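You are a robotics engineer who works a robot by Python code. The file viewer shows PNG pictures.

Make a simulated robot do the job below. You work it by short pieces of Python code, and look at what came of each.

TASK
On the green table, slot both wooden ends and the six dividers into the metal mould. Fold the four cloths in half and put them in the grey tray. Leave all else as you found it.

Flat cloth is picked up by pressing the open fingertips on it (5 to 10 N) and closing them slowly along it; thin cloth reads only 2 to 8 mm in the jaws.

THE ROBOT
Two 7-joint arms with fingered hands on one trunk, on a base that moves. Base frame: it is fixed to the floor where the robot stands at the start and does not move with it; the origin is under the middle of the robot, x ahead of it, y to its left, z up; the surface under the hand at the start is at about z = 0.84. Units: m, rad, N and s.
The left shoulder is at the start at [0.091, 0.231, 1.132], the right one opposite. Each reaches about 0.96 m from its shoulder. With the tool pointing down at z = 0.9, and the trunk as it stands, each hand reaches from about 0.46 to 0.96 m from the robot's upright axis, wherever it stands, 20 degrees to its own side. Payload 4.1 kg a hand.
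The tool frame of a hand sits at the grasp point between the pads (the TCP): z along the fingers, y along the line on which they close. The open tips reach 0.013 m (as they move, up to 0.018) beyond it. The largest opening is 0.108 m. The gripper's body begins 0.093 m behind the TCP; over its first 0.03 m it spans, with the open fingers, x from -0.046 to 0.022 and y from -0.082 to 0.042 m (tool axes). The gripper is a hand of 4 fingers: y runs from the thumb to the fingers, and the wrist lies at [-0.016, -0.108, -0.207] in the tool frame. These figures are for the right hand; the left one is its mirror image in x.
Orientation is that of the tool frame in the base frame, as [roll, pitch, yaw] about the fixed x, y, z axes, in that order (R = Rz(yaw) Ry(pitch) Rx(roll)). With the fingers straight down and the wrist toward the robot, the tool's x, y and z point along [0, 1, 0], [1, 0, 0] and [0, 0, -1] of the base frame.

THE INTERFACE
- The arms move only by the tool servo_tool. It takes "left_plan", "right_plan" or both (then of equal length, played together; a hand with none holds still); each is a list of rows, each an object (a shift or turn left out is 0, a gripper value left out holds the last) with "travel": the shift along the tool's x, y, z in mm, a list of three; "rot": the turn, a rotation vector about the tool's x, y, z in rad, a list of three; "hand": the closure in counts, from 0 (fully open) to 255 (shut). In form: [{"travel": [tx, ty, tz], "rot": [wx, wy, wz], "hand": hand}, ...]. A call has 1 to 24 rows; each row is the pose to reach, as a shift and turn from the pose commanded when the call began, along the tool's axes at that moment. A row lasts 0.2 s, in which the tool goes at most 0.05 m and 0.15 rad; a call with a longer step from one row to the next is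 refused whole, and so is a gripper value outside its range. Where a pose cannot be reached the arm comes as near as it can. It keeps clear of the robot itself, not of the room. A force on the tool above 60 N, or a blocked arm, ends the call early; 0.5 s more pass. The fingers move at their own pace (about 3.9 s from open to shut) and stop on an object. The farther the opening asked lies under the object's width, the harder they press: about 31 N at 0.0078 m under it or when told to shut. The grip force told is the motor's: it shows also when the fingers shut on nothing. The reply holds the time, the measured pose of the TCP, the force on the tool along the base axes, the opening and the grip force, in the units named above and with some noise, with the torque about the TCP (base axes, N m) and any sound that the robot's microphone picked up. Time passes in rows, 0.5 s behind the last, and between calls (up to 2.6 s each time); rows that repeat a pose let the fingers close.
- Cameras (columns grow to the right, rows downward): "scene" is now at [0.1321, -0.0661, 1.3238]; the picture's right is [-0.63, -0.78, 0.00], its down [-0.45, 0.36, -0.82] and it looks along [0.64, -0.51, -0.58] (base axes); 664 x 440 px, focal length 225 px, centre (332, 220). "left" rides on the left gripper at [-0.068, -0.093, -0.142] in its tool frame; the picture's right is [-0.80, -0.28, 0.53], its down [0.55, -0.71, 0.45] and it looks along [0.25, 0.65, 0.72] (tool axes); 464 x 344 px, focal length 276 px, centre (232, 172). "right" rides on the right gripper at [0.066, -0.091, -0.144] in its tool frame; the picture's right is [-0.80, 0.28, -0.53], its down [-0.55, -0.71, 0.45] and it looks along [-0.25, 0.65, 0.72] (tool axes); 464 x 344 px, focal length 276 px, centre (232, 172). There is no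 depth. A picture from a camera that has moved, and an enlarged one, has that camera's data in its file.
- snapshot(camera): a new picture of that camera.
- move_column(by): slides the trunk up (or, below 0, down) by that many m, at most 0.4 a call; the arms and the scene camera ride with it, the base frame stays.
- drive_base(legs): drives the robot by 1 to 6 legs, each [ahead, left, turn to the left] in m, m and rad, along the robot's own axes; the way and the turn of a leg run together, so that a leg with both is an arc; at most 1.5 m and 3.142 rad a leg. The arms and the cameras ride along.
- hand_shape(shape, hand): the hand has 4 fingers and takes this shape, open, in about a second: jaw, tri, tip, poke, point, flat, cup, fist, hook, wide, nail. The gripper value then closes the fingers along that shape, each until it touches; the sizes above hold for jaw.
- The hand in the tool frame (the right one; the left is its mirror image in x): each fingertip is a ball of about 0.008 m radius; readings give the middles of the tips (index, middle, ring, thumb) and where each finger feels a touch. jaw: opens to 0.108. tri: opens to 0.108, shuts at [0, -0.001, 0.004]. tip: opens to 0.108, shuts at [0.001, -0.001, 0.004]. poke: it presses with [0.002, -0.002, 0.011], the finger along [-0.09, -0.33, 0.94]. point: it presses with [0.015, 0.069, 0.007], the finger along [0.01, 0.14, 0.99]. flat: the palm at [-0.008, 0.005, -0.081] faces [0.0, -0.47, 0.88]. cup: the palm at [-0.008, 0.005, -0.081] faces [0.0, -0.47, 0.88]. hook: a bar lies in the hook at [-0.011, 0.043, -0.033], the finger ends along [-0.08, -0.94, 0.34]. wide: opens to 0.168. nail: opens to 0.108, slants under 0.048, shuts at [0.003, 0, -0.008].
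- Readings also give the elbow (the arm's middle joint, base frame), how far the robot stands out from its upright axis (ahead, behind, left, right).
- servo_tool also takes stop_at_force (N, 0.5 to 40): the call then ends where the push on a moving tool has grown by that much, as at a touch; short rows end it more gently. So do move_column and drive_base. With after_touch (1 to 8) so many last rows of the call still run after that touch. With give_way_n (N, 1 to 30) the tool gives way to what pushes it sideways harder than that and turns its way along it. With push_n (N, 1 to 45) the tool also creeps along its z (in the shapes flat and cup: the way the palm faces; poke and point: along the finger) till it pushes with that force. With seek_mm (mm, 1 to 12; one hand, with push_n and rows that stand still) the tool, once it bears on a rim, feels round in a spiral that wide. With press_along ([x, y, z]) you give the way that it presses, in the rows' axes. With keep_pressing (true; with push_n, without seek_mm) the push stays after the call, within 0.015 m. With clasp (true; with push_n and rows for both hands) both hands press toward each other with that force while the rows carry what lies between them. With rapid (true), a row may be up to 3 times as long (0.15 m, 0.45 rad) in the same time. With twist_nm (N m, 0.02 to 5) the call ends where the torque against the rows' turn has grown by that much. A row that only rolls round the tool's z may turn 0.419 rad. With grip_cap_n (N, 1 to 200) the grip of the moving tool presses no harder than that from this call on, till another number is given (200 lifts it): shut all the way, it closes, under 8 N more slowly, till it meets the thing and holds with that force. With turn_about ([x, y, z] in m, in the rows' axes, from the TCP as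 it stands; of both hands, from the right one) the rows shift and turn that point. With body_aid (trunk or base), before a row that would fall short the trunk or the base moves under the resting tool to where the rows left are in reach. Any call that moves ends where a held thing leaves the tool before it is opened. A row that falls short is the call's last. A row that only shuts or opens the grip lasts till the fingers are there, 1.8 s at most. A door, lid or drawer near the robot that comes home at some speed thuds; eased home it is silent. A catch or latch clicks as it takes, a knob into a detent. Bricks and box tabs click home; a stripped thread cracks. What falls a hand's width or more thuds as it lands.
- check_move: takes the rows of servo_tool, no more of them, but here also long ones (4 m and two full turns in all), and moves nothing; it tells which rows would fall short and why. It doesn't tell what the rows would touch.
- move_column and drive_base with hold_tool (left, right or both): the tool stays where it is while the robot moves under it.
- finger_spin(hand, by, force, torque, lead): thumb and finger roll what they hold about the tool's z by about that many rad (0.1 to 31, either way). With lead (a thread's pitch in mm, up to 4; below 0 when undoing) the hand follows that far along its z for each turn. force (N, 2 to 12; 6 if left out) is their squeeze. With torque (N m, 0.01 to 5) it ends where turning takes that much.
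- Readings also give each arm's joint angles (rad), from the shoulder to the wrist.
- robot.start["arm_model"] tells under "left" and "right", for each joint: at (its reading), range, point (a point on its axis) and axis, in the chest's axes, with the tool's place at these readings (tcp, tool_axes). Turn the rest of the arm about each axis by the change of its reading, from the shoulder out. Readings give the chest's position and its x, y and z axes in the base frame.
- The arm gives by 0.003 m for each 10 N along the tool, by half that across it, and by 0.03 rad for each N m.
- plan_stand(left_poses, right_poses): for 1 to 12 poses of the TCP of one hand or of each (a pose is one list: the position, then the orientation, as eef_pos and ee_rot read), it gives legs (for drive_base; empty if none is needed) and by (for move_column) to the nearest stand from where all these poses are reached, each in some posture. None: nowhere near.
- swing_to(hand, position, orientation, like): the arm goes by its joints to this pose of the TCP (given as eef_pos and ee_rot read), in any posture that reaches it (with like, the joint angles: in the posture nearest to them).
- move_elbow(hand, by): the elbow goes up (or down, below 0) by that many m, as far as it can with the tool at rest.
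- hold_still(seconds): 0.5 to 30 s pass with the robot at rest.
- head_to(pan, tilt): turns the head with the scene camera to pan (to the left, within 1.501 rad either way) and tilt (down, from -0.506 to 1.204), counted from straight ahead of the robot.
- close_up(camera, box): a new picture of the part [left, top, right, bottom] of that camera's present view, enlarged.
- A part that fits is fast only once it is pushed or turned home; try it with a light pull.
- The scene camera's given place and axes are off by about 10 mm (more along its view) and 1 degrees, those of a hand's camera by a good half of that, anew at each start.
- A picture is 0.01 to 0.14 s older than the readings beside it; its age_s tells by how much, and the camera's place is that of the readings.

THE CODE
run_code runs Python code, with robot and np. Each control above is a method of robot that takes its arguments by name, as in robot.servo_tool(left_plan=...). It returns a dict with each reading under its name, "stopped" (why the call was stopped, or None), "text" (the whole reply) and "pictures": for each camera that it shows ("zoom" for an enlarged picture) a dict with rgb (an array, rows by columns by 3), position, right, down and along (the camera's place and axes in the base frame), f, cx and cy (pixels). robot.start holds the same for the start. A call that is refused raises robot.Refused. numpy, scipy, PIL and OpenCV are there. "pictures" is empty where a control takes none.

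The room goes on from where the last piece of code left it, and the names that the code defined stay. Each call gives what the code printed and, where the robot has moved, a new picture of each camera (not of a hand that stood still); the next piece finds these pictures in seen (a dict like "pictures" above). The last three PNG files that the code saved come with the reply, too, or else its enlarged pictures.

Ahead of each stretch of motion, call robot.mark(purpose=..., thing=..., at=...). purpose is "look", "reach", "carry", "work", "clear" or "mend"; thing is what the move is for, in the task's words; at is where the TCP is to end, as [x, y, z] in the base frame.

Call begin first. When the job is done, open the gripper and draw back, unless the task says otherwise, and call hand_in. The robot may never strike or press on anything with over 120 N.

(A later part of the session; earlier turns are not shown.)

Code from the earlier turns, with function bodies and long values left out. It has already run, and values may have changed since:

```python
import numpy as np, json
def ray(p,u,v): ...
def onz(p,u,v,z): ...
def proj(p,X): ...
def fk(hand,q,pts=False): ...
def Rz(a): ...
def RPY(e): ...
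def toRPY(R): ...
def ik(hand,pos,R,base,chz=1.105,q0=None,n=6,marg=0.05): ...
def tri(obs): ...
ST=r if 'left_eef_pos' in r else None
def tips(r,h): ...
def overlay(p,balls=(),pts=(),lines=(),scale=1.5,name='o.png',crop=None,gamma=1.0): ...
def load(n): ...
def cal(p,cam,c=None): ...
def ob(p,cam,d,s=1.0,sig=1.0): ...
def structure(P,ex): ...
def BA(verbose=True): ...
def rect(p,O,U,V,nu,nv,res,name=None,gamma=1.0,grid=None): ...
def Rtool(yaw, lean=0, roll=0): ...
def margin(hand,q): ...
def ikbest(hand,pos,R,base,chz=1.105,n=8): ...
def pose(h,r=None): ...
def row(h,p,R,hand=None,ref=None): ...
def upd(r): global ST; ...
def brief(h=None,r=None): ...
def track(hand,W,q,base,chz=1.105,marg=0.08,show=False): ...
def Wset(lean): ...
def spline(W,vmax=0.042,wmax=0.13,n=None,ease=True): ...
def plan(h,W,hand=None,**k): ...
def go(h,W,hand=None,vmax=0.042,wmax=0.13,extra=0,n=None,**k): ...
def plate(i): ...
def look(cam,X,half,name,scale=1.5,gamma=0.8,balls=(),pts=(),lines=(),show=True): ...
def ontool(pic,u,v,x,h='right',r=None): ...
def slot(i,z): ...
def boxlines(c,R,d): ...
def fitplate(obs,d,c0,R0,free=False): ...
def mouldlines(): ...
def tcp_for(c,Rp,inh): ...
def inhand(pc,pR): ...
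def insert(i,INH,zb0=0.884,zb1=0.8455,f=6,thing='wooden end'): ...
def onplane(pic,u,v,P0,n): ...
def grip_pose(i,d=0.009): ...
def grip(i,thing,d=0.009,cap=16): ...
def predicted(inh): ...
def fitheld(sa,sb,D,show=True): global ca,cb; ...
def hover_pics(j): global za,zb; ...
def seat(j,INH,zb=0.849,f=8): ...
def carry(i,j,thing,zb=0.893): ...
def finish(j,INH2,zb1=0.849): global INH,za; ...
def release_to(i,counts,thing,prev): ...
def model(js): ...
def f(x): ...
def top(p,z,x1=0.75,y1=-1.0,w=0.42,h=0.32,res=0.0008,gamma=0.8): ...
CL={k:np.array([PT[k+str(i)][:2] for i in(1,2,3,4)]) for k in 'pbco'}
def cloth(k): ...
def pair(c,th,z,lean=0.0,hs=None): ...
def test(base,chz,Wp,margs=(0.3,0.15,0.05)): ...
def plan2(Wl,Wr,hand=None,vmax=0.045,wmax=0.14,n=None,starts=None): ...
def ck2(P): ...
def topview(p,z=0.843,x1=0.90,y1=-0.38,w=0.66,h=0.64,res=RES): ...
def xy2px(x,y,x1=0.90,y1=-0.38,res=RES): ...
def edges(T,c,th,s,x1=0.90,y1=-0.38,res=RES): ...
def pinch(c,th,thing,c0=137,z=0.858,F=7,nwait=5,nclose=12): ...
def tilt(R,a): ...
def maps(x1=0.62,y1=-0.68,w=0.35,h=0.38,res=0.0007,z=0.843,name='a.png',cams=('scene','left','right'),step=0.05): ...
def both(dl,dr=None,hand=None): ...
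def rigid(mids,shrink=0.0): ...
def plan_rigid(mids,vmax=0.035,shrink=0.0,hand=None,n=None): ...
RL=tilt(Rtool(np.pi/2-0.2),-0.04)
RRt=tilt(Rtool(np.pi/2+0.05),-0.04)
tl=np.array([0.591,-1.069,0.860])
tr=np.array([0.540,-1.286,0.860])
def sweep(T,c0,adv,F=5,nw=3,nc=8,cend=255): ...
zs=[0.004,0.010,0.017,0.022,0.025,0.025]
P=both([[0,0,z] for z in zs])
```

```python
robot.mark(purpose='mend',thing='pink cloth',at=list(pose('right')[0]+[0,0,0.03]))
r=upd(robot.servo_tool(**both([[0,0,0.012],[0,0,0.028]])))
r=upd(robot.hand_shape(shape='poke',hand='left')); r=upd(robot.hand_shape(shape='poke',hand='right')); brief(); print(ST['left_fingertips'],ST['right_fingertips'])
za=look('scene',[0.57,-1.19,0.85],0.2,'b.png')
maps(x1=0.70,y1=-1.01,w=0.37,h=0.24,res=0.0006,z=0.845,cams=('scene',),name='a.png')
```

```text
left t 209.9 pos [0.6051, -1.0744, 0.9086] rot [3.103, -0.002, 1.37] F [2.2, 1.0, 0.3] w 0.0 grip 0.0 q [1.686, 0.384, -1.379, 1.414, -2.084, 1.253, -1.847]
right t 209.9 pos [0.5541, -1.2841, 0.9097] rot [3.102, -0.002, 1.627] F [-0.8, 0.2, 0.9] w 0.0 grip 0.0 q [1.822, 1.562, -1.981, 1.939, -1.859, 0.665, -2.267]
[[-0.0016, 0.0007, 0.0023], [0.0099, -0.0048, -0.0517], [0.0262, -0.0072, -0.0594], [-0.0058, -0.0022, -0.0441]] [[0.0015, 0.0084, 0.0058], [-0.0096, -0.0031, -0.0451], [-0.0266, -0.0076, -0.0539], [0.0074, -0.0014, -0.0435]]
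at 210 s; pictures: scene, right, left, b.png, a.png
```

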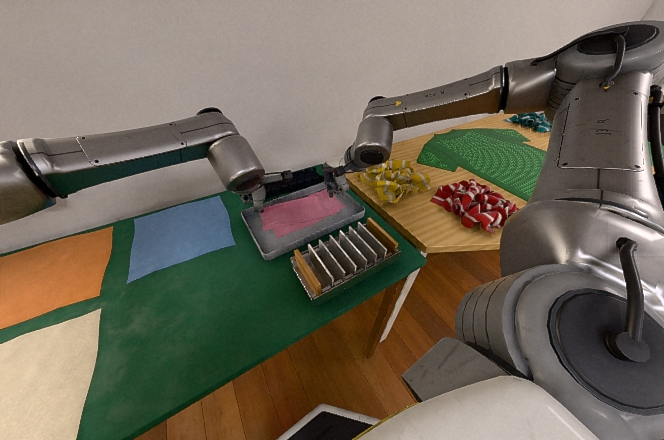

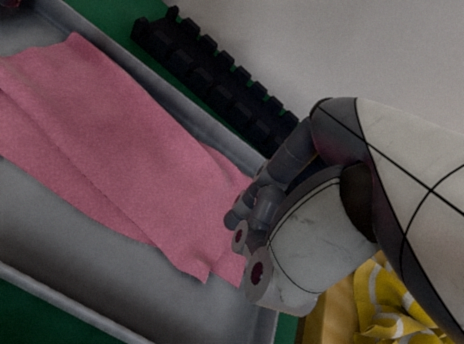

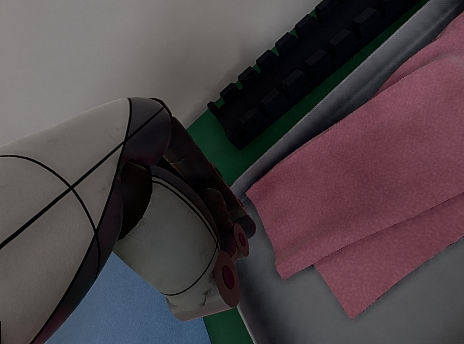

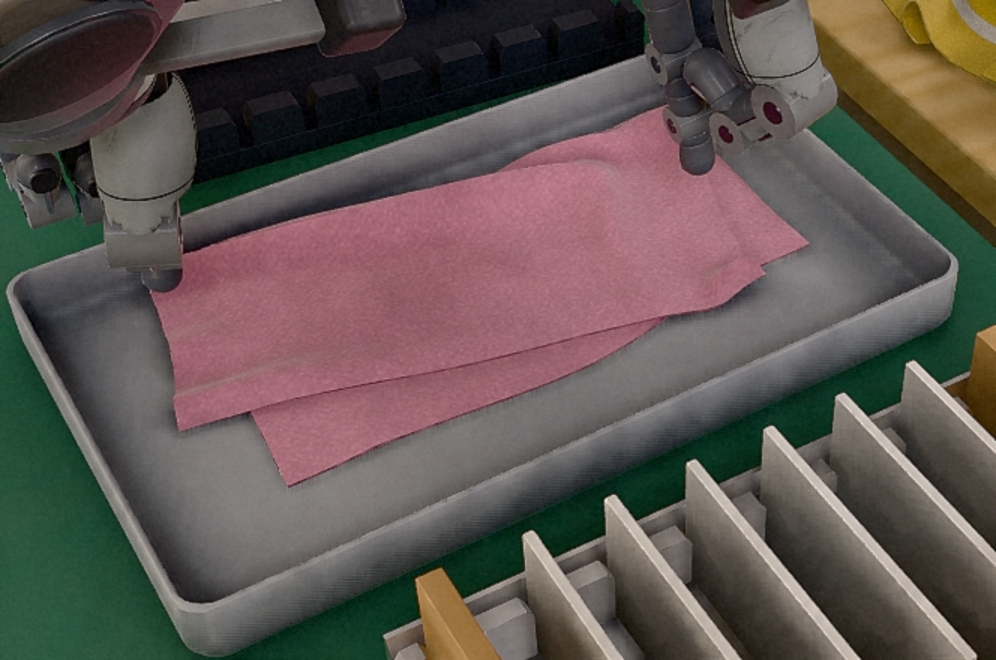

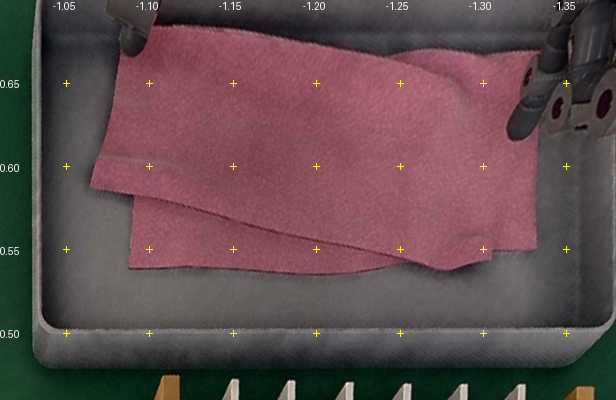

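```python
def stroke(h,R,A,path,F=4,zc=0.846,thing='pink cloth',n=8,purpose='mend'):
    """index tip (ball) pressed at A (xy), drawn along path (list of xy)"""
    off=R@np.array(ST[h+'_fingertips'][0])
    T=lambda xy,dz=0: np.array([xy[0],xy[1],zc+0.008+dz])-off
    robot.mark(purpose=purpose,thing=thing,at=list(T(path[-1])))
    r=upd(robot.servo_tool(**{h+'_plan':plan(h,[(T(A,0.02),R),(T(A,0.001),R)],vmax=0.025)})); brief(h)
    S=spline([(T(A),R)]+[(T(b),R) for b in path],n=n)
    rows=[row(h,T(A),R)]*4+[row(h,a,b) for a,b,u in S]
    r=upd(robot.servo_tool(**{h+'_plan':rows},push_n=F,press_along=list(pose(h)[1].T@[0,0,-1]))); brief(h); print(tips(ST,h)[0])
stroke('left',Rtool(np.pi/2-0.2),(0.595,-1.076),[(0.570,-1.079),(0.550,-1.083)],n=10)
za=look('scene',[0.57,-1.19,0.85],0.2,'b.png')
maps(x1=0.70,y1=-1.01,w=0.37,h=0.24,res=0.0007,z=0.845,cams=('scene','left'),name='a.png')
```

```text
left t 211.2 pos [0.595, -1.0743, 0.8571] rot [3.14, 0.0, 1.37] F [0.0, -0.1, 1.3] w 0.0 grip 0.0 q [1.625, 0.351, -1.421, 1.408, -2.117, 1.223, -1.813]
   left joints allow a turn about the tool's z of : [0.698, -1.571]
left t 214.5 pos [0.549, -1.082, 0.8538] rot [3.138, 0.002, 1.37] F [1.4, 0.4, 4.6] w 0.0 grip 0.1 q [1.641, 0.339, -1.431, 1.536, -2.143, 1.288, -1.681]
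   left joints allow a turn about the tool's z of : [0.873, -1.745]
[ 0.5451 -1.0843  0.8515]
at 214 s; pictures: scene, left, b.png, a.png
```

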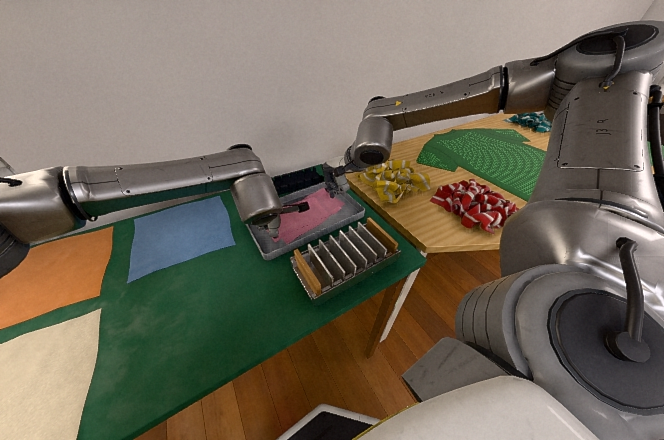

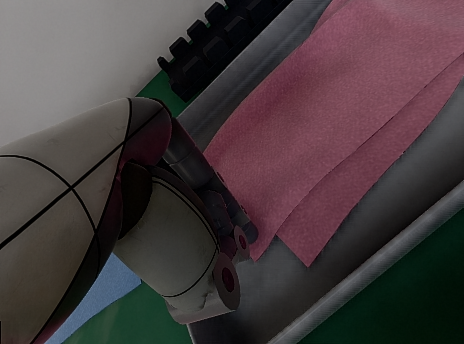

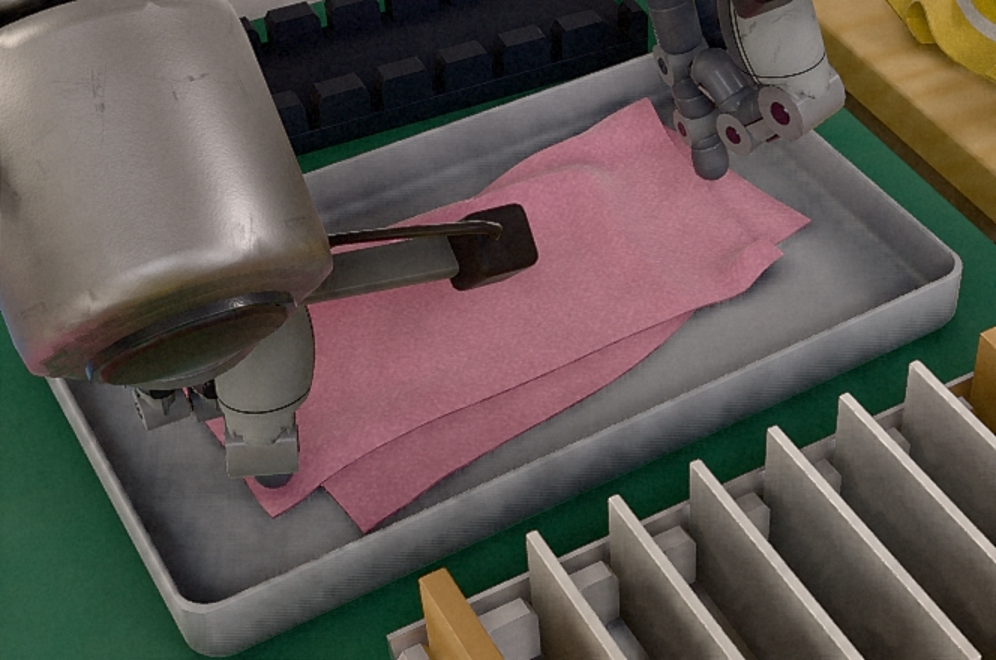

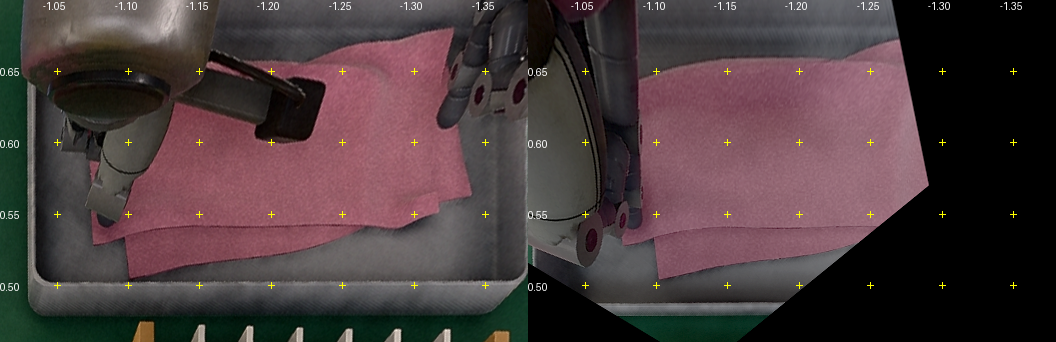

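```python
def stroke2(A,B,Rs,F=4,zc=0.846,n=8,thing='pink cloth',purpose='mend'):
    off={h:Rs[h]@np.array(ST[h+'_fingertips'][0]) for h in A}
    T=lambda h,xy,dz=0: np.array([xy[0],xy[1],zc+0.008+dz])-off[h]
    robot.mark(purpose=purpose,thing=thing,at=list(T('left',B['left'])))
    W={}
    for h in A:
        p,R=pose(h); W[h]=([(p+[0,0,0.016],R)] if p[2]<0.87 else [])+[(T(h,A[h],0.018),Rs[h]),(T(h,A[h],0.001),Rs[h])]
    P=plan2(W['left'],W['right'],vmax=0.015)
    assert ck2(P)
    r=upd(robot.servo_tool(**P)); brief()
    off={h:Rs[h]@np.array(ST[h+'_fingertips'][0]) for h in A}
    s=np.r_[[0]*4,np.linspace(0,1,n+1)[1:]]
    P={h+'_plan':[row(h,T(h,np.array(A[h])*(1-x)+np.array(B[h])*x),Rs[h]) for x in s] for h in A}
    r=upd(robot.servo_tool(**P,push_n=F,press_along=[0,0,1])); brief(); print(tips(ST,'left')[0],tips(ST,'right')[0])
Rs=dict(left=Rtool(np.pi/2-0.2),right=Rtool(np.pi/2+0.05))
stroke2(dict(left=(0.514,-1.111),right=(0.547,-1.294)),dict(left=(0.528,-1.091),right=(0.549,-1.298)),Rs)
za=look('scene',[0.57,-1.19,0.85],0.2,'b.png')
maps(x1=0.70,y1=-1.01,w=0.37,h=0.24,res=0.0008,z=0.845,name='a.png')
```

```text
6 ['every row is in reach']
left t 216.2 pos [0.5183, -1.1085, 0.856] rot [-3.136, -0.005, 1.37] F [1.1, -0.7, 1.9] w 0.0 grip 0.0 q [1.67, 0.269, -1.428, 1.541, -2.133, 1.342, -1.62]
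right t 216.2 pos [0.5456, -1.2966, 0.8597] rot [3.142, -0.002, 1.618] F [-1.4, -0.2, 0.9] w 0.0 grip 0.1 q [1.749, 1.529, -2.028, 1.918, -1.929, 0.599, -2.211]
   left joints allow a turn about the tool's z of : [0.873, -1.047]
   right joints allow a turn about the tool's z of : [5.76, -0.175]
left t 219.1 pos [0.5297, -1.0888, 0.8563] rot [3.142, 0.009, 1.37] F [0.6, -0.5, 4.1] w 0.0 grip 0.0 q [1.656, 0.325, -1.433, 1.574, -2.14, 1.311, -1.63]
right t 219.1 pos [0.5482, -1.2996, 0.8555] rot [3.14, -0.002, 1.618] F [-1.3, 0.6, 3.9] w 0.0 grip 0.0 q [1.737, 1.522, -2.028, 1.902, -1.929, 0.585, -2.218]
   left joints allow a turn about the tool's z of : [0.873, -1.745]
   right joints allow a turn about the tool's z of : [5.76, -0.175]
[ 0.5313 -1.0902  0.8524] [ 0.5477 -1.2973  0.8523]
at 219 s; pictures: scene, right, left, b.png, a.png
```

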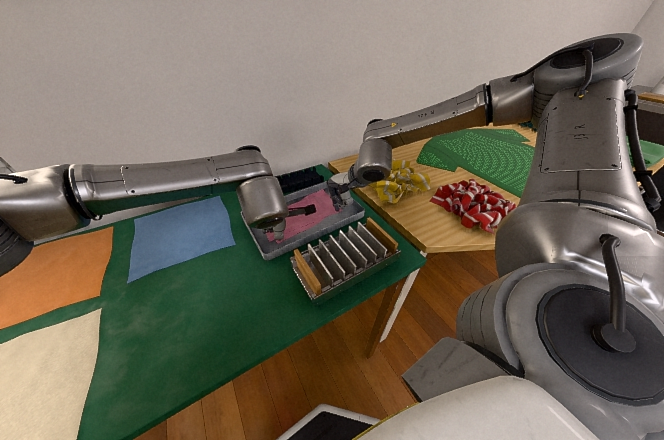

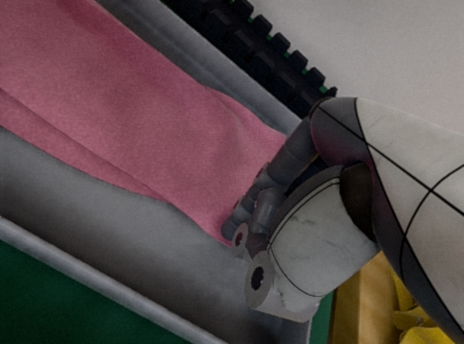

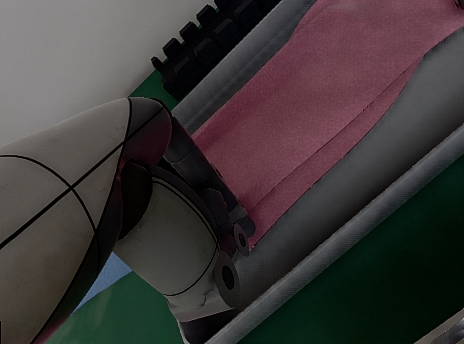

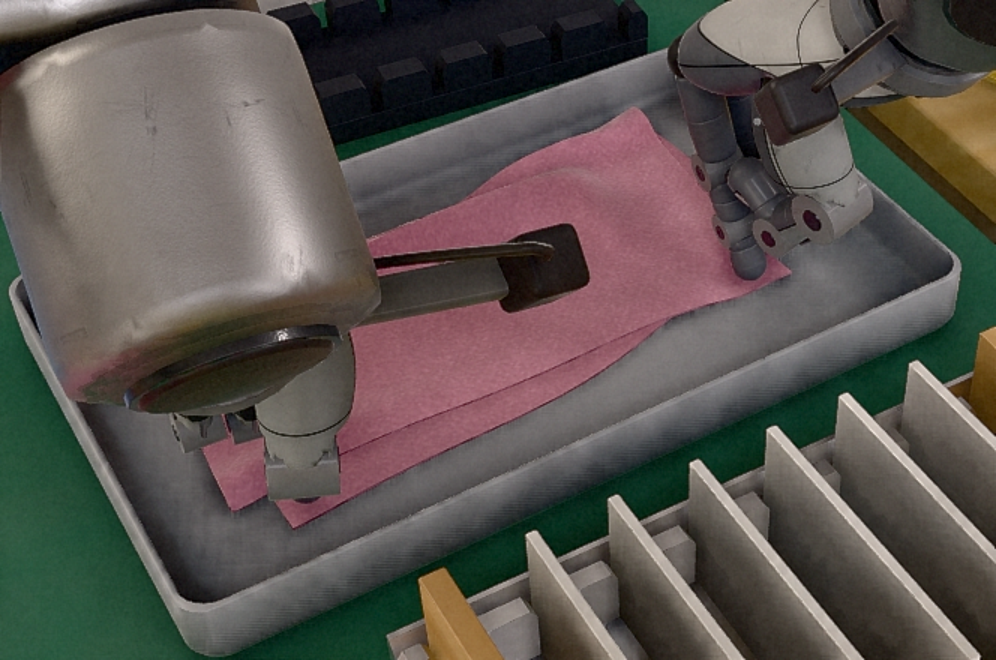

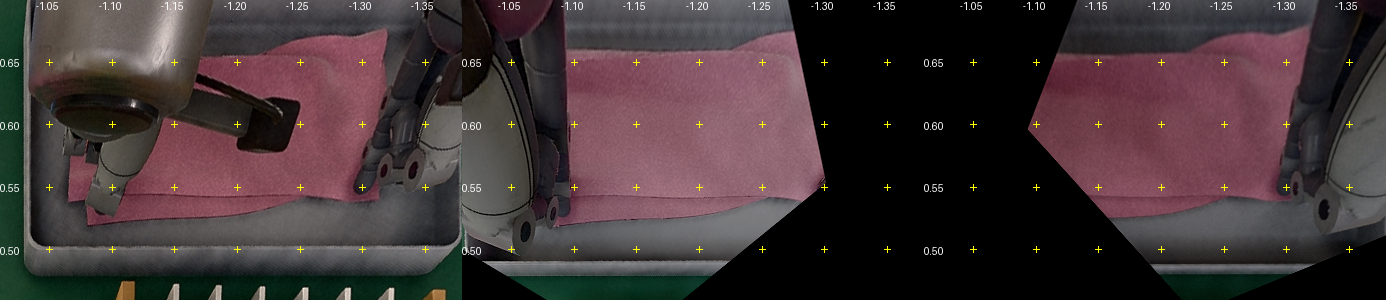

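```python
pl_,Rl=pose('left'); pr_,Rr=pose('right')
robot.mark(purpose='mend',thing='pink cloth',at=list(pl_+[0.004,0.014,0]))
s=np.linspace(0,1,7)[1:]
P=dict(left_plan=[row('left',pl_+np.array([0.004,0.014,0])*x,Rl) for x in s],right_plan=[row('right',pr_+np.array([0.004,-0.002,0])*x,Rr) for x in s])
r=upd(robot.servo_tool(**P,push_n=4,press_along=[0,0,1])); brief()
za=look('scene',[0.57,-1.19,0.85],0.2,'b.png')
maps(x1=0.70,y1=-1.01,w=0.37,h=0.24,res=0.0008,z=0.845,name='a.png')
```

```text
left t 220.6 pos [0.5334, -1.0748, 0.8561] rot [3.142, 0.007, 1.37] F [1.0, -0.6, 5.2] w 0.0 grip 0.0 q [1.649, 0.36, -1.438, 1.6, -2.14, 1.302, -1.635]
right t 220.6 pos [0.5517, -1.3022, 0.8557] rot [3.14, -0.002, 1.62] F [-2.1, 0.8, 5.1] w 0.0 grip 0.0 q [1.733, 1.518, -2.028, 1.885, -1.913, 0.578, -2.239]
   right_touch : [[0.0058, 0.0049, 0.0116], None, None, None]
   left joints allow a turn about the tool's z of : [0.873, -1.92]
   right joints allow a turn about the tool's z of : [5.934, -0.175]
at 221 s; pictures: scene, right, left, b.png, a.png
```

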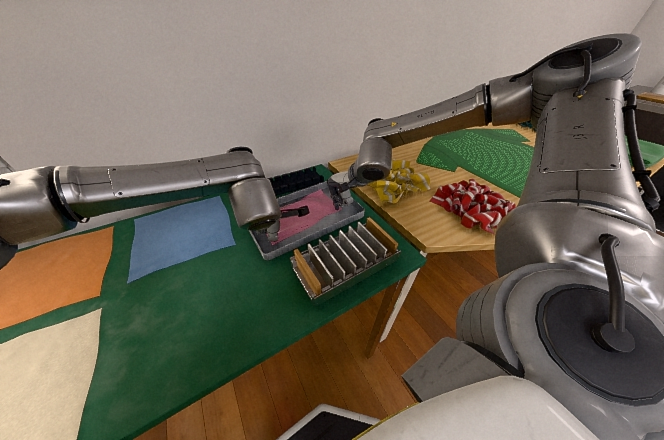

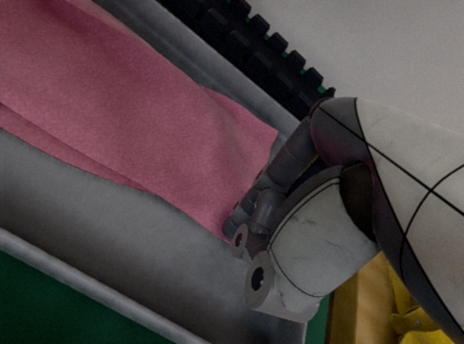

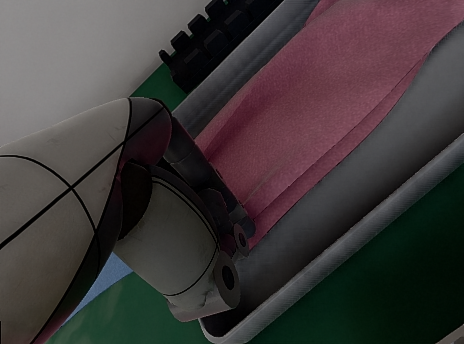

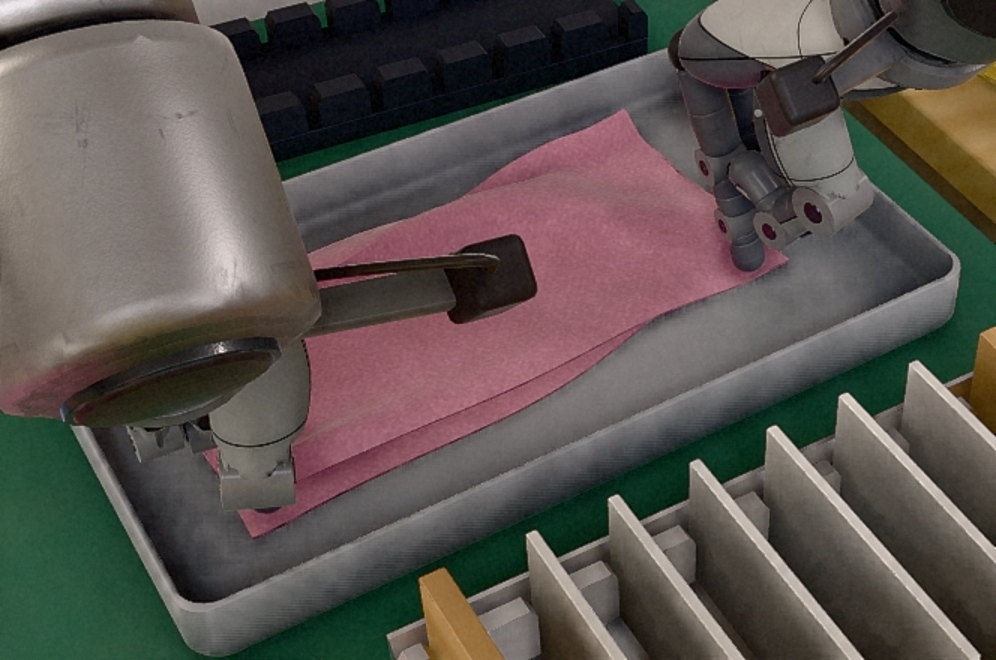

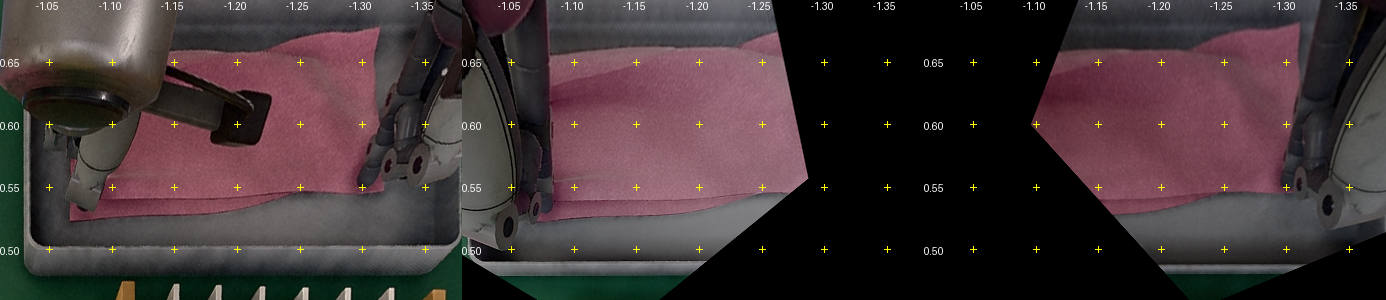

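```python
SPL=0.04; HS=0.094
cB,thB=cloth('b')
robot.mark(purpose='clear',thing='pink cloth',at=list(pose('right')[0]+[0.02,0.02,0.07]))
r=upd(robot.servo_tool(**both([[0,0,0.008],[0,0,0.028],[0.008,0.008,0.055],[0.02,0.025,0.075]])))
G=pair(cB,thB,0.866); robot.mark(purpose='reach',thing='blue cloth',at=list(G['right'][0]))
r=upd(robot.hand_shape(shape='tri',hand='left')); r=upd(robot.hand_shape(shape='tri',hand='right'))
zp=look('scene',[0.59,-1.19,0.85],0.2,'b.png')
H=pair(cB+[-0.02,-0.04],thB,0.925)
P=plan2([H['left'],G['left']],[H['right'],G['right']],hand=0)
if ck2(P):
    r=upd(robot.servo_tool(**P)); brief(); print(tips(ST,'left'),tips(ST,'right'))
    maps(x1=0.70,y1=-1.01,w=0.37,h=0.24,res=0.0006,z=0.845,cams=('scene',),name='c.png')
    maps(x1=0.89,y1=-0.69,w=0.35,h=0.35,res=0.0008,name='a.png')
```

```text
10 ['every row is in reach']
left t 227.1 pos [0.7198, -0.7712, 0.8668] rot [3.138, -0.002, 1.482] F [2.2, -1.8, -0.8] w 0.1079 grip 0.0 q [1.457, 0.902, -1.408, 1.388, -1.955, 0.963, -2.276]
right t 227.1 pos [0.7114, -0.9598, 0.8646] rot [3.14, 0.009, 1.559] F [-0.5, -1.2, 0.9] w 0.1058 grip 0.0 q [1.784, 0.597, -1.841, 1.281, -1.798, 0.878, -1.89]
   left joints allow a turn about the tool's z of : [0.349, -2.094]
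   right joints allow a turn about the tool's z of : [1.571, -0.524]
[[ 0.7804 -0.7858  0.8636]
 [ 0.7822 -0.7668  0.8619]
 [ 0.7147 -0.7446  0.9262]
 [ 0.6596 -0.759   0.8649]] [[ 0.7735 -0.9504  0.861 ]
 [ 0.7725 -0.969   0.861 ]
 [ 0.7031 -0.9862  0.9234]
 [ 0.6509 -0.9658  0.8622]]
at 227 s; pictures: scene, right, left, b.png, c.png, a.png
```

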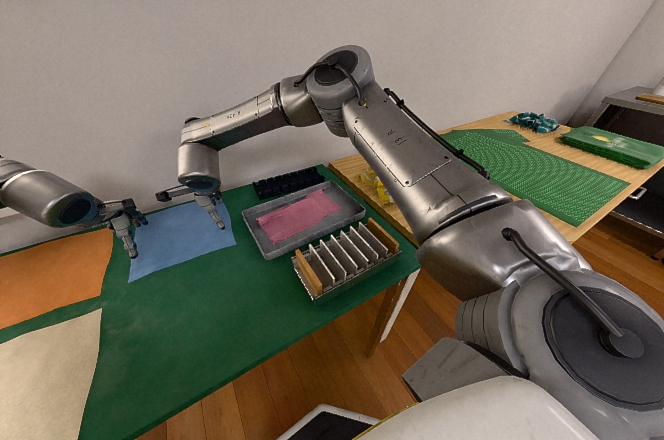

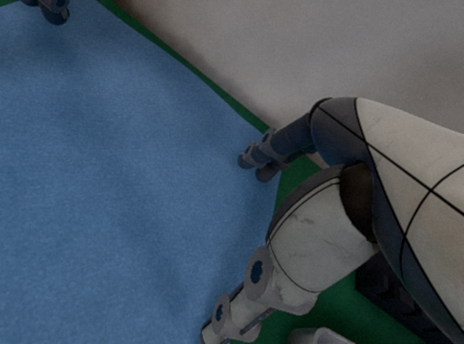

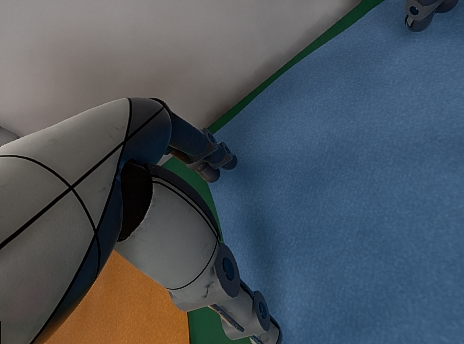

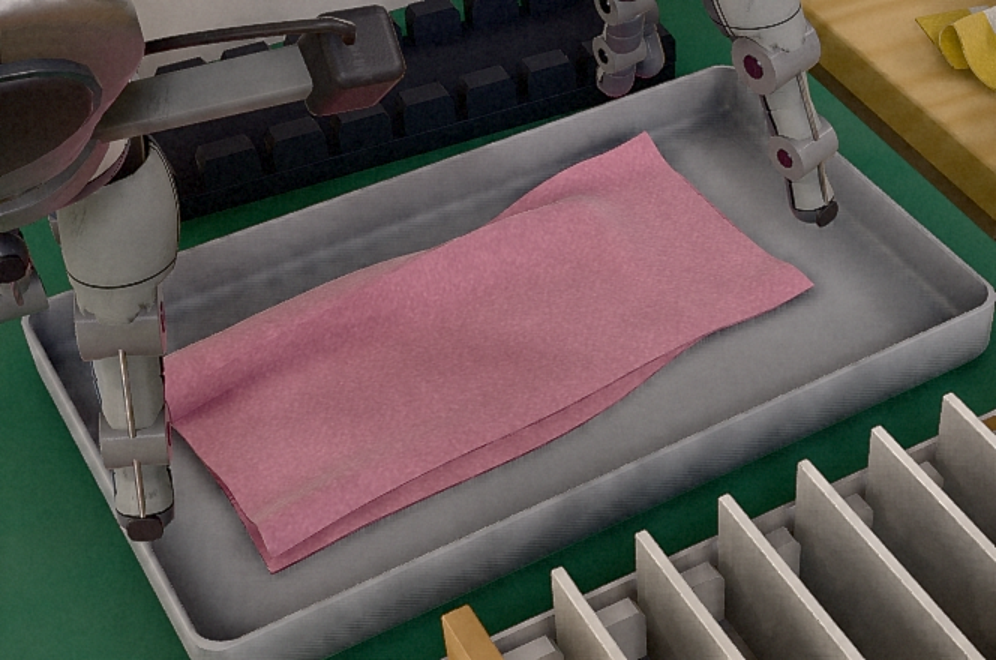

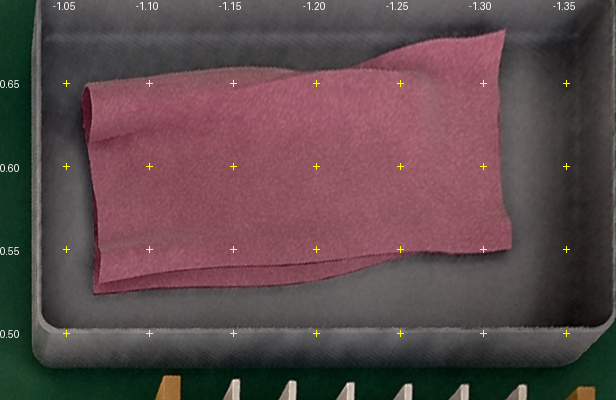

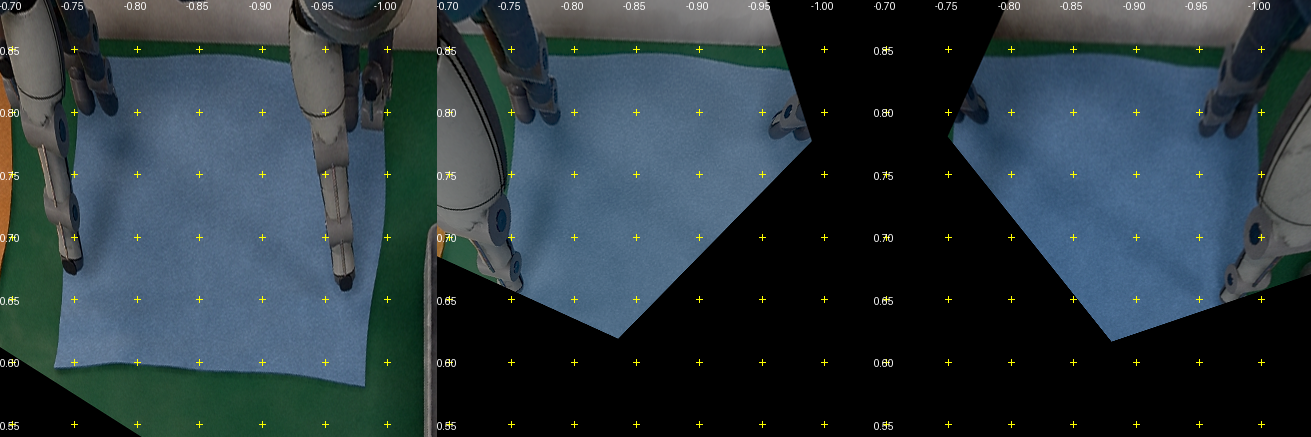

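```python
cB2=cB+[0.0005,-0.005]
G=pair(cB2,thB,0.856); GT={h:(G[h][0],tilt(G[h][1],-0.016)) for h in G}
robot.mark(purpose='work',thing='blue cloth',at=list(G['right'][0]))
r=upd(robot.servo_tool(**{h+'_plan':[row(h,GT[h][0]+[0,0,z],GT[h][1],0) for z in (0.004,0.0)] for h in GT},grip_cap_n=14))
sweep(GT,0,0.0,F=6,nw=3,nc=11,cend=105)
maps(x1=0.89,y1=-0.69,w=0.35,h=0.35,res=0.0008,name='a.png')
za=look('scene',np.r_[cB,0.85],0.22,'b.png')
```

```text
stopped in row 9 (right hand): the held thing left the tool; the commanded pose is now the measured one
stopped in row 2 (right hand): the held thing left the tool; the commanded pose is now the measured one
stopped in row 2 (left hand): the held thing left the tool; the commanded pose is now the measured one
stopped in row 3 (left hand): the held thing left the tool; the commanded pose is now the measured one
STOPPED stopped in row 3 (left hand): the held thing left the tool; the commanded pose is now the measured one
left t 235.2 pos [0.7204, -0.7761, 0.8523] rot [3.126, -0.002, 1.48] F [2.5, -1.6, 2.5] w 0.0681 grip 0.1 q [1.442, 0.887, -1.415, 1.388, -1.993, 0.944, -2.244]
right t 235.2 pos [0.7104, -0.9649, 0.8531] rot [3.131, 0.003, 1.562] F [1.0, 1.0, 2.9] w 0.0664 grip 0.1 q [1.768, 0.604, -1.85, 1.299, -1.833, 0.857, -1.861]
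   left_mean force : [-1.43, 1.16, 4.71]
   left_touch : [None, None, None, [0.0007, -0.0488, 0.0121]]
   right_mean force : [-2.38, -0.25, 5.38]
   left joints allow a turn about the tool's z of : [0.349, -2.094]
   right joints allow a turn about the tool's z of : [1.571, -0.524]
   stopped in row 3 (left hand) : the held thing left the tool; the commanded pose is now the measured one
[[ 0.7622 -0.7887  0.8496]
 [ 0.76   -0.7711  0.8495]
 [ 0.7136 -0.7484  0.9125]
 [ 0.6764 -0.7677  0.8503]]
[[ 0.7501 -0.9562  0.8487]
 [ 0.751  -0.9746  0.8498]
 [ 0.7012 -0.9913  0.9128]
 [ 0.666  -0.969   0.8498]]
at 236 s; pictures: scene, right, left, a.png, b.png
```

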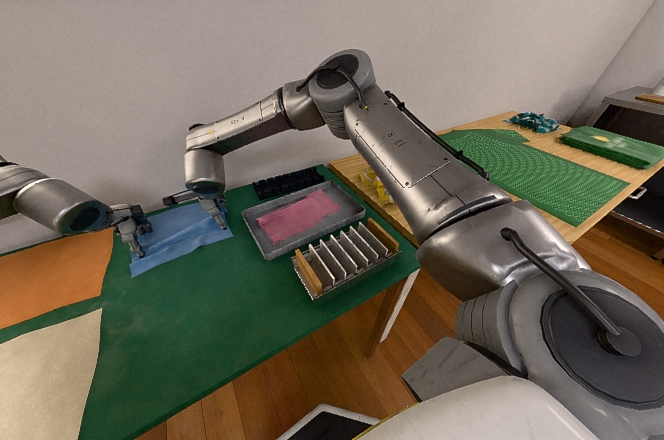

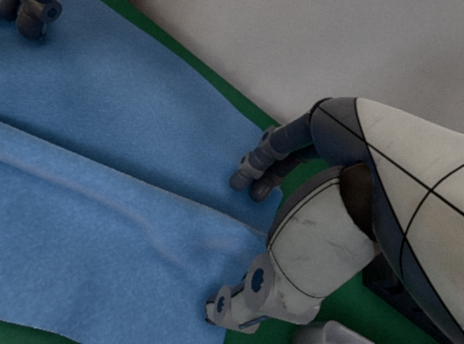

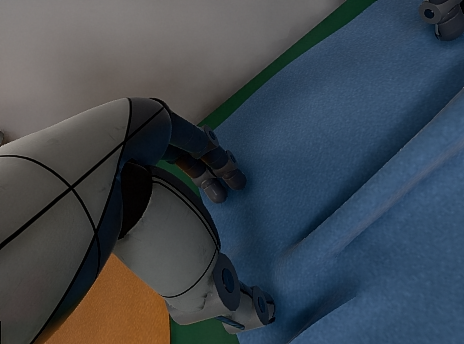

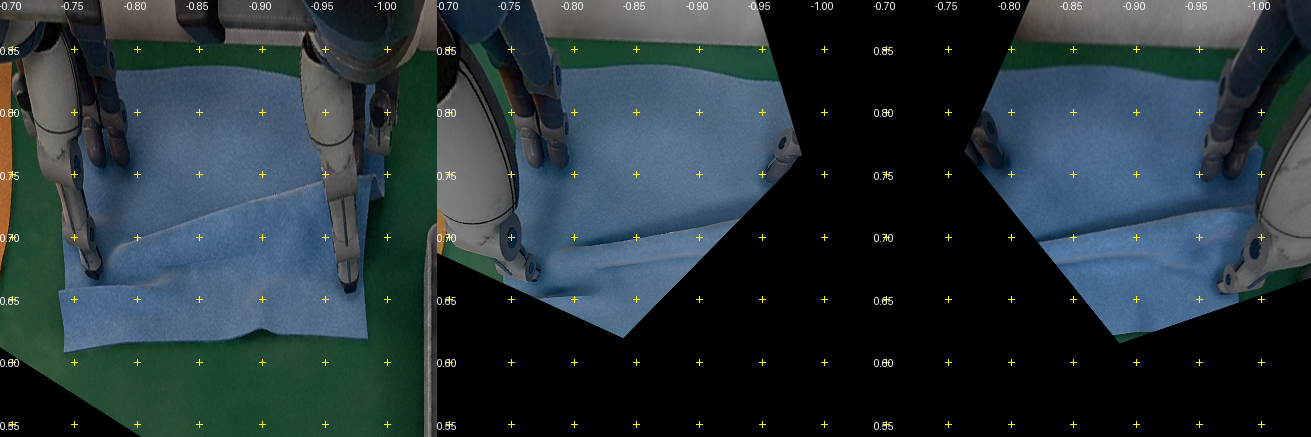

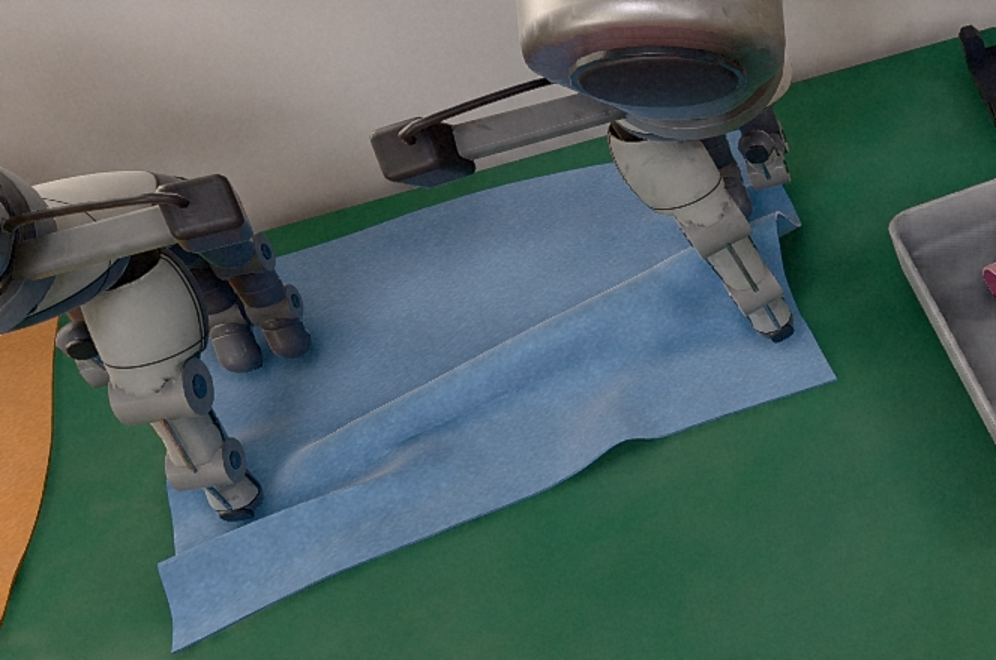

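```python
def fy(c): return 0.0615-0.0535*c/255
def frow(h,F,R,c,ref=None):
    """row that puts the midpoint of index and middle tip at F"""
    return row(h,np.array(F)-R@[0,fy(c),0.004],R,c,ref)
def fmid(h): return tips(ST,h)[:2].mean(0)
ZF=0.8486
Fl,Fr=fmid('left'),fmid('right'); Rl0,Rr0=G['left'][1],G['right'][1]
print(Fl,Fr)
L=[];Rr_=[]
for a in (0.1,0.2,0.3):
    L.append(frow('left',[Fl[0],Fl[1],ZF+0.0005],tilt(Rl0,a),98)); Rr_.append(frow('right',[Fr[0],Fr[1],ZF],tilt(Rr0,a),98))
u=np.array([np.cos(thB),np.sin(thB),0])
for x in list(np.linspace(0,1,15)[1:])+[1,1]:
    L.append(frow('left',np.array([Fl[0],Fl[1],ZF+0.0005])+u*0.028*x,tilt(Rl0,0.3),98))
    Rr_.append(frow('right',np.array([Fr[0],Fr[1],ZF+0.001*x**4])-u*0.043*x,tilt(Rr0,0.3),98+157*x))
P=dict(left_plan=L,right_plan=Rr_)
if ck2(P):
    robot.mark(purpose='work',thing='blue cloth',at=[0.70,-0.965,0.855])
    r=upd(robot.servo_tool(**P)); brief(); print(tips(ST,'left'),tips(ST,'right'))
    maps(x1=0.89,y1=-0.69,w=0.35,h=0.35,res=0.0008,name='a.png')
    za=look('scene',np.r_[cB,0.85],0.22,'b.png')
```

```text
[ 0.7611 -0.7799  0.8496] [ 0.7505 -0.9654  0.8492]
19 ['every row is in reach']
left t 240.7 pos [0.7512, -0.7778, 0.8642] rot [-2.847, -0.002, 1.476] F [0.6, -2.0, 1.1] w 0.0623 grip 0.1 q [1.473, 0.679, -1.37, 0.864, -1.621, 1.173, -2.728]
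right t 240.7 pos [0.7064, -0.9634, 0.8631] rot [-2.88, -0.005, 1.552] F [8.7, -0.9, 16.9] w 0.0084 grip 14.0 q [1.693, 0.562, -1.742, 1.037, -1.473, 1.033, -2.283]
   left_mean force : [0.78, -1.8, -0.11]
   right_mean force : [5.11, -2.09, 17.77]
   left joints allow a turn about the tool's z of : [0.175, -1.222]
   right joints allow a turn about the tool's z of : [0.698, -0.524]
[[ 0.7858 -0.791   0.8488]
 [ 0.7887 -0.7713  0.849 ]
 [ 0.7633 -0.7518  0.9244]
 [ 0.7129 -0.7705  0.8732]] [[ 0.7452 -0.9572  0.85  ]
 [ 0.7086 -0.971   0.8548]
 [ 0.7136 -0.9914  0.9249]
 [ 0.7001 -0.9623  0.8608]]
at 241 s; pictures: scene, right, left, a.png, b.png
```

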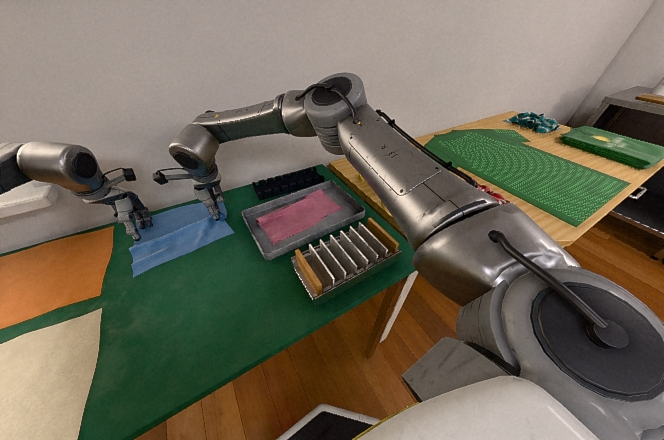

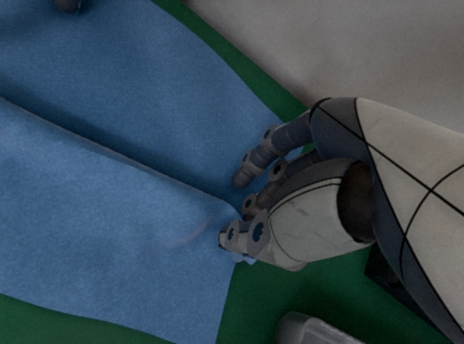

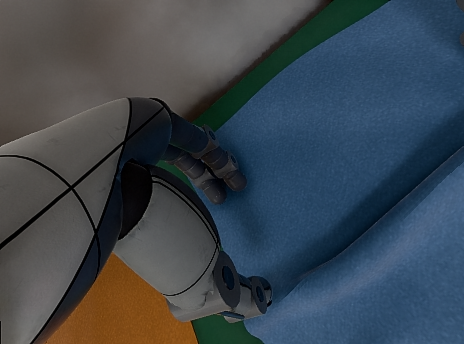

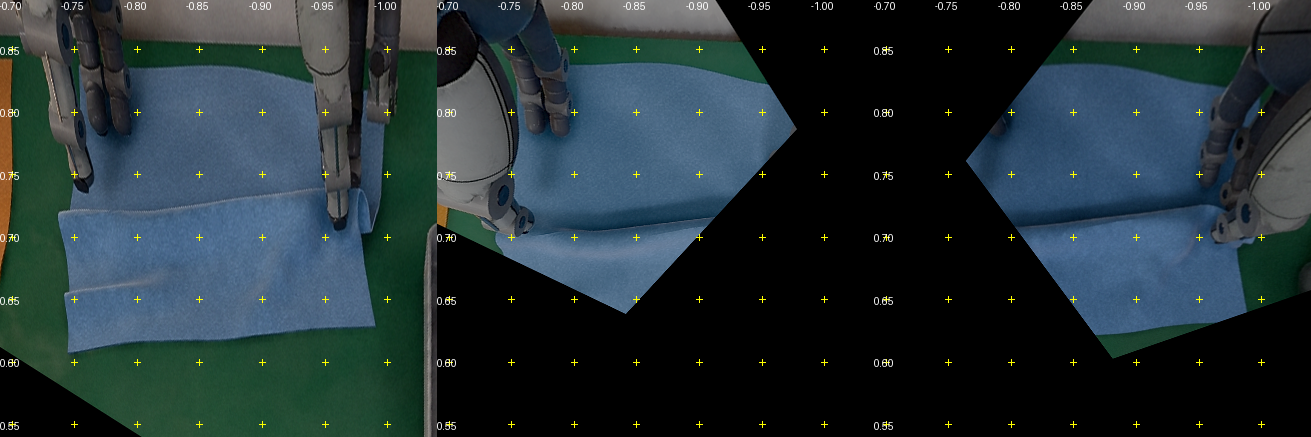

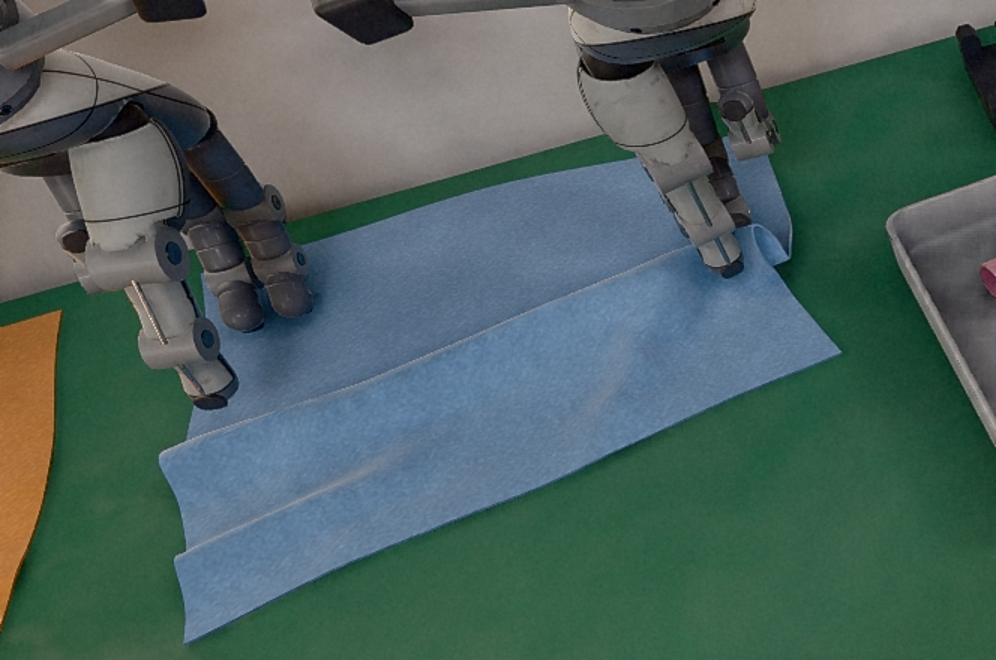

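```python
brief('left'); brief('right')
maps(0.89,-0.69,.35,.35,.0008)
```

```text
left t 240.7 pos [0.7512, -0.7778, 0.8642] rot [-2.847, -0.002, 1.476] F [0.6, -2.0, 1.1] w 0.0623 grip 0.1 q [1.473, 0.679, -1.37, 0.864, -1.621, 1.173, -2.728]
   left_mean force : [0.78, -1.8, -0.11]
   right_mean force : [5.11, -2.09, 17.77]
   left joints allow a turn about the tool's z of : [0.175, -1.222]
   right joints allow a turn about the tool's z of : [0.698, -0.524]
right t 240.7 pos [0.7064, -0.9634, 0.8631] rot [-2.88, -0.005, 1.552] F [8.7, -0.9, 16.9] w 0.0084 grip 14.0 q [1.693, 0.562, -1.742, 1.037, -1.473, 1.033, -2.283]
   left_mean force : [0.78, -1.8, -0.11]
   right_mean force : [5.11, -2.09, 17.77]
   left joints allow a turn about the tool's z of : [0.175, -1.222]
   right joints allow a turn about the tool's z of : [0.698, -0.524]
at 241 s; pictures: a.png
```

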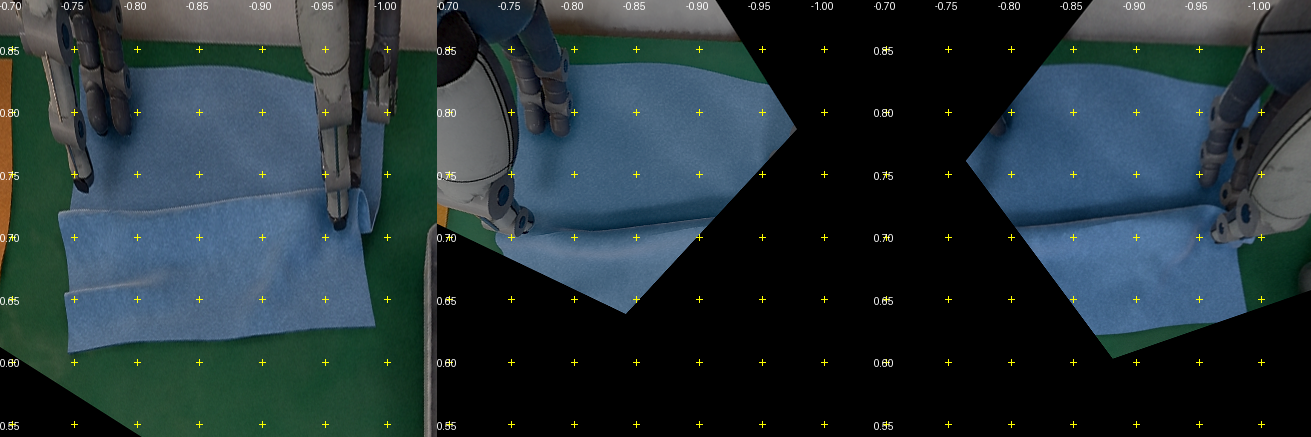

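```python
zs=look('scene',[0.72,-0.76,0.85],0.10,'a.png',scale=1.5)
zl=look('left',[0.70,-0.78,0.85],0.10,'b.png',scale=2)
zr=look('scene',[0.72,-0.97,0.85],0.10,'c.png',scale=1.5)
print(CL['b'] if 'b' in CL else CL.keys(), cB, thB)
```

```text
[[ 0.8469 -0.7497]
 [ 0.8359 -0.9978]
 [ 0.5831 -0.9818]
 [ 0.5978 -0.7322]] [ 0.7159 -0.8654] -0.051870460840911736
at 241 s; pictures: a.png, b.png, c.png
```

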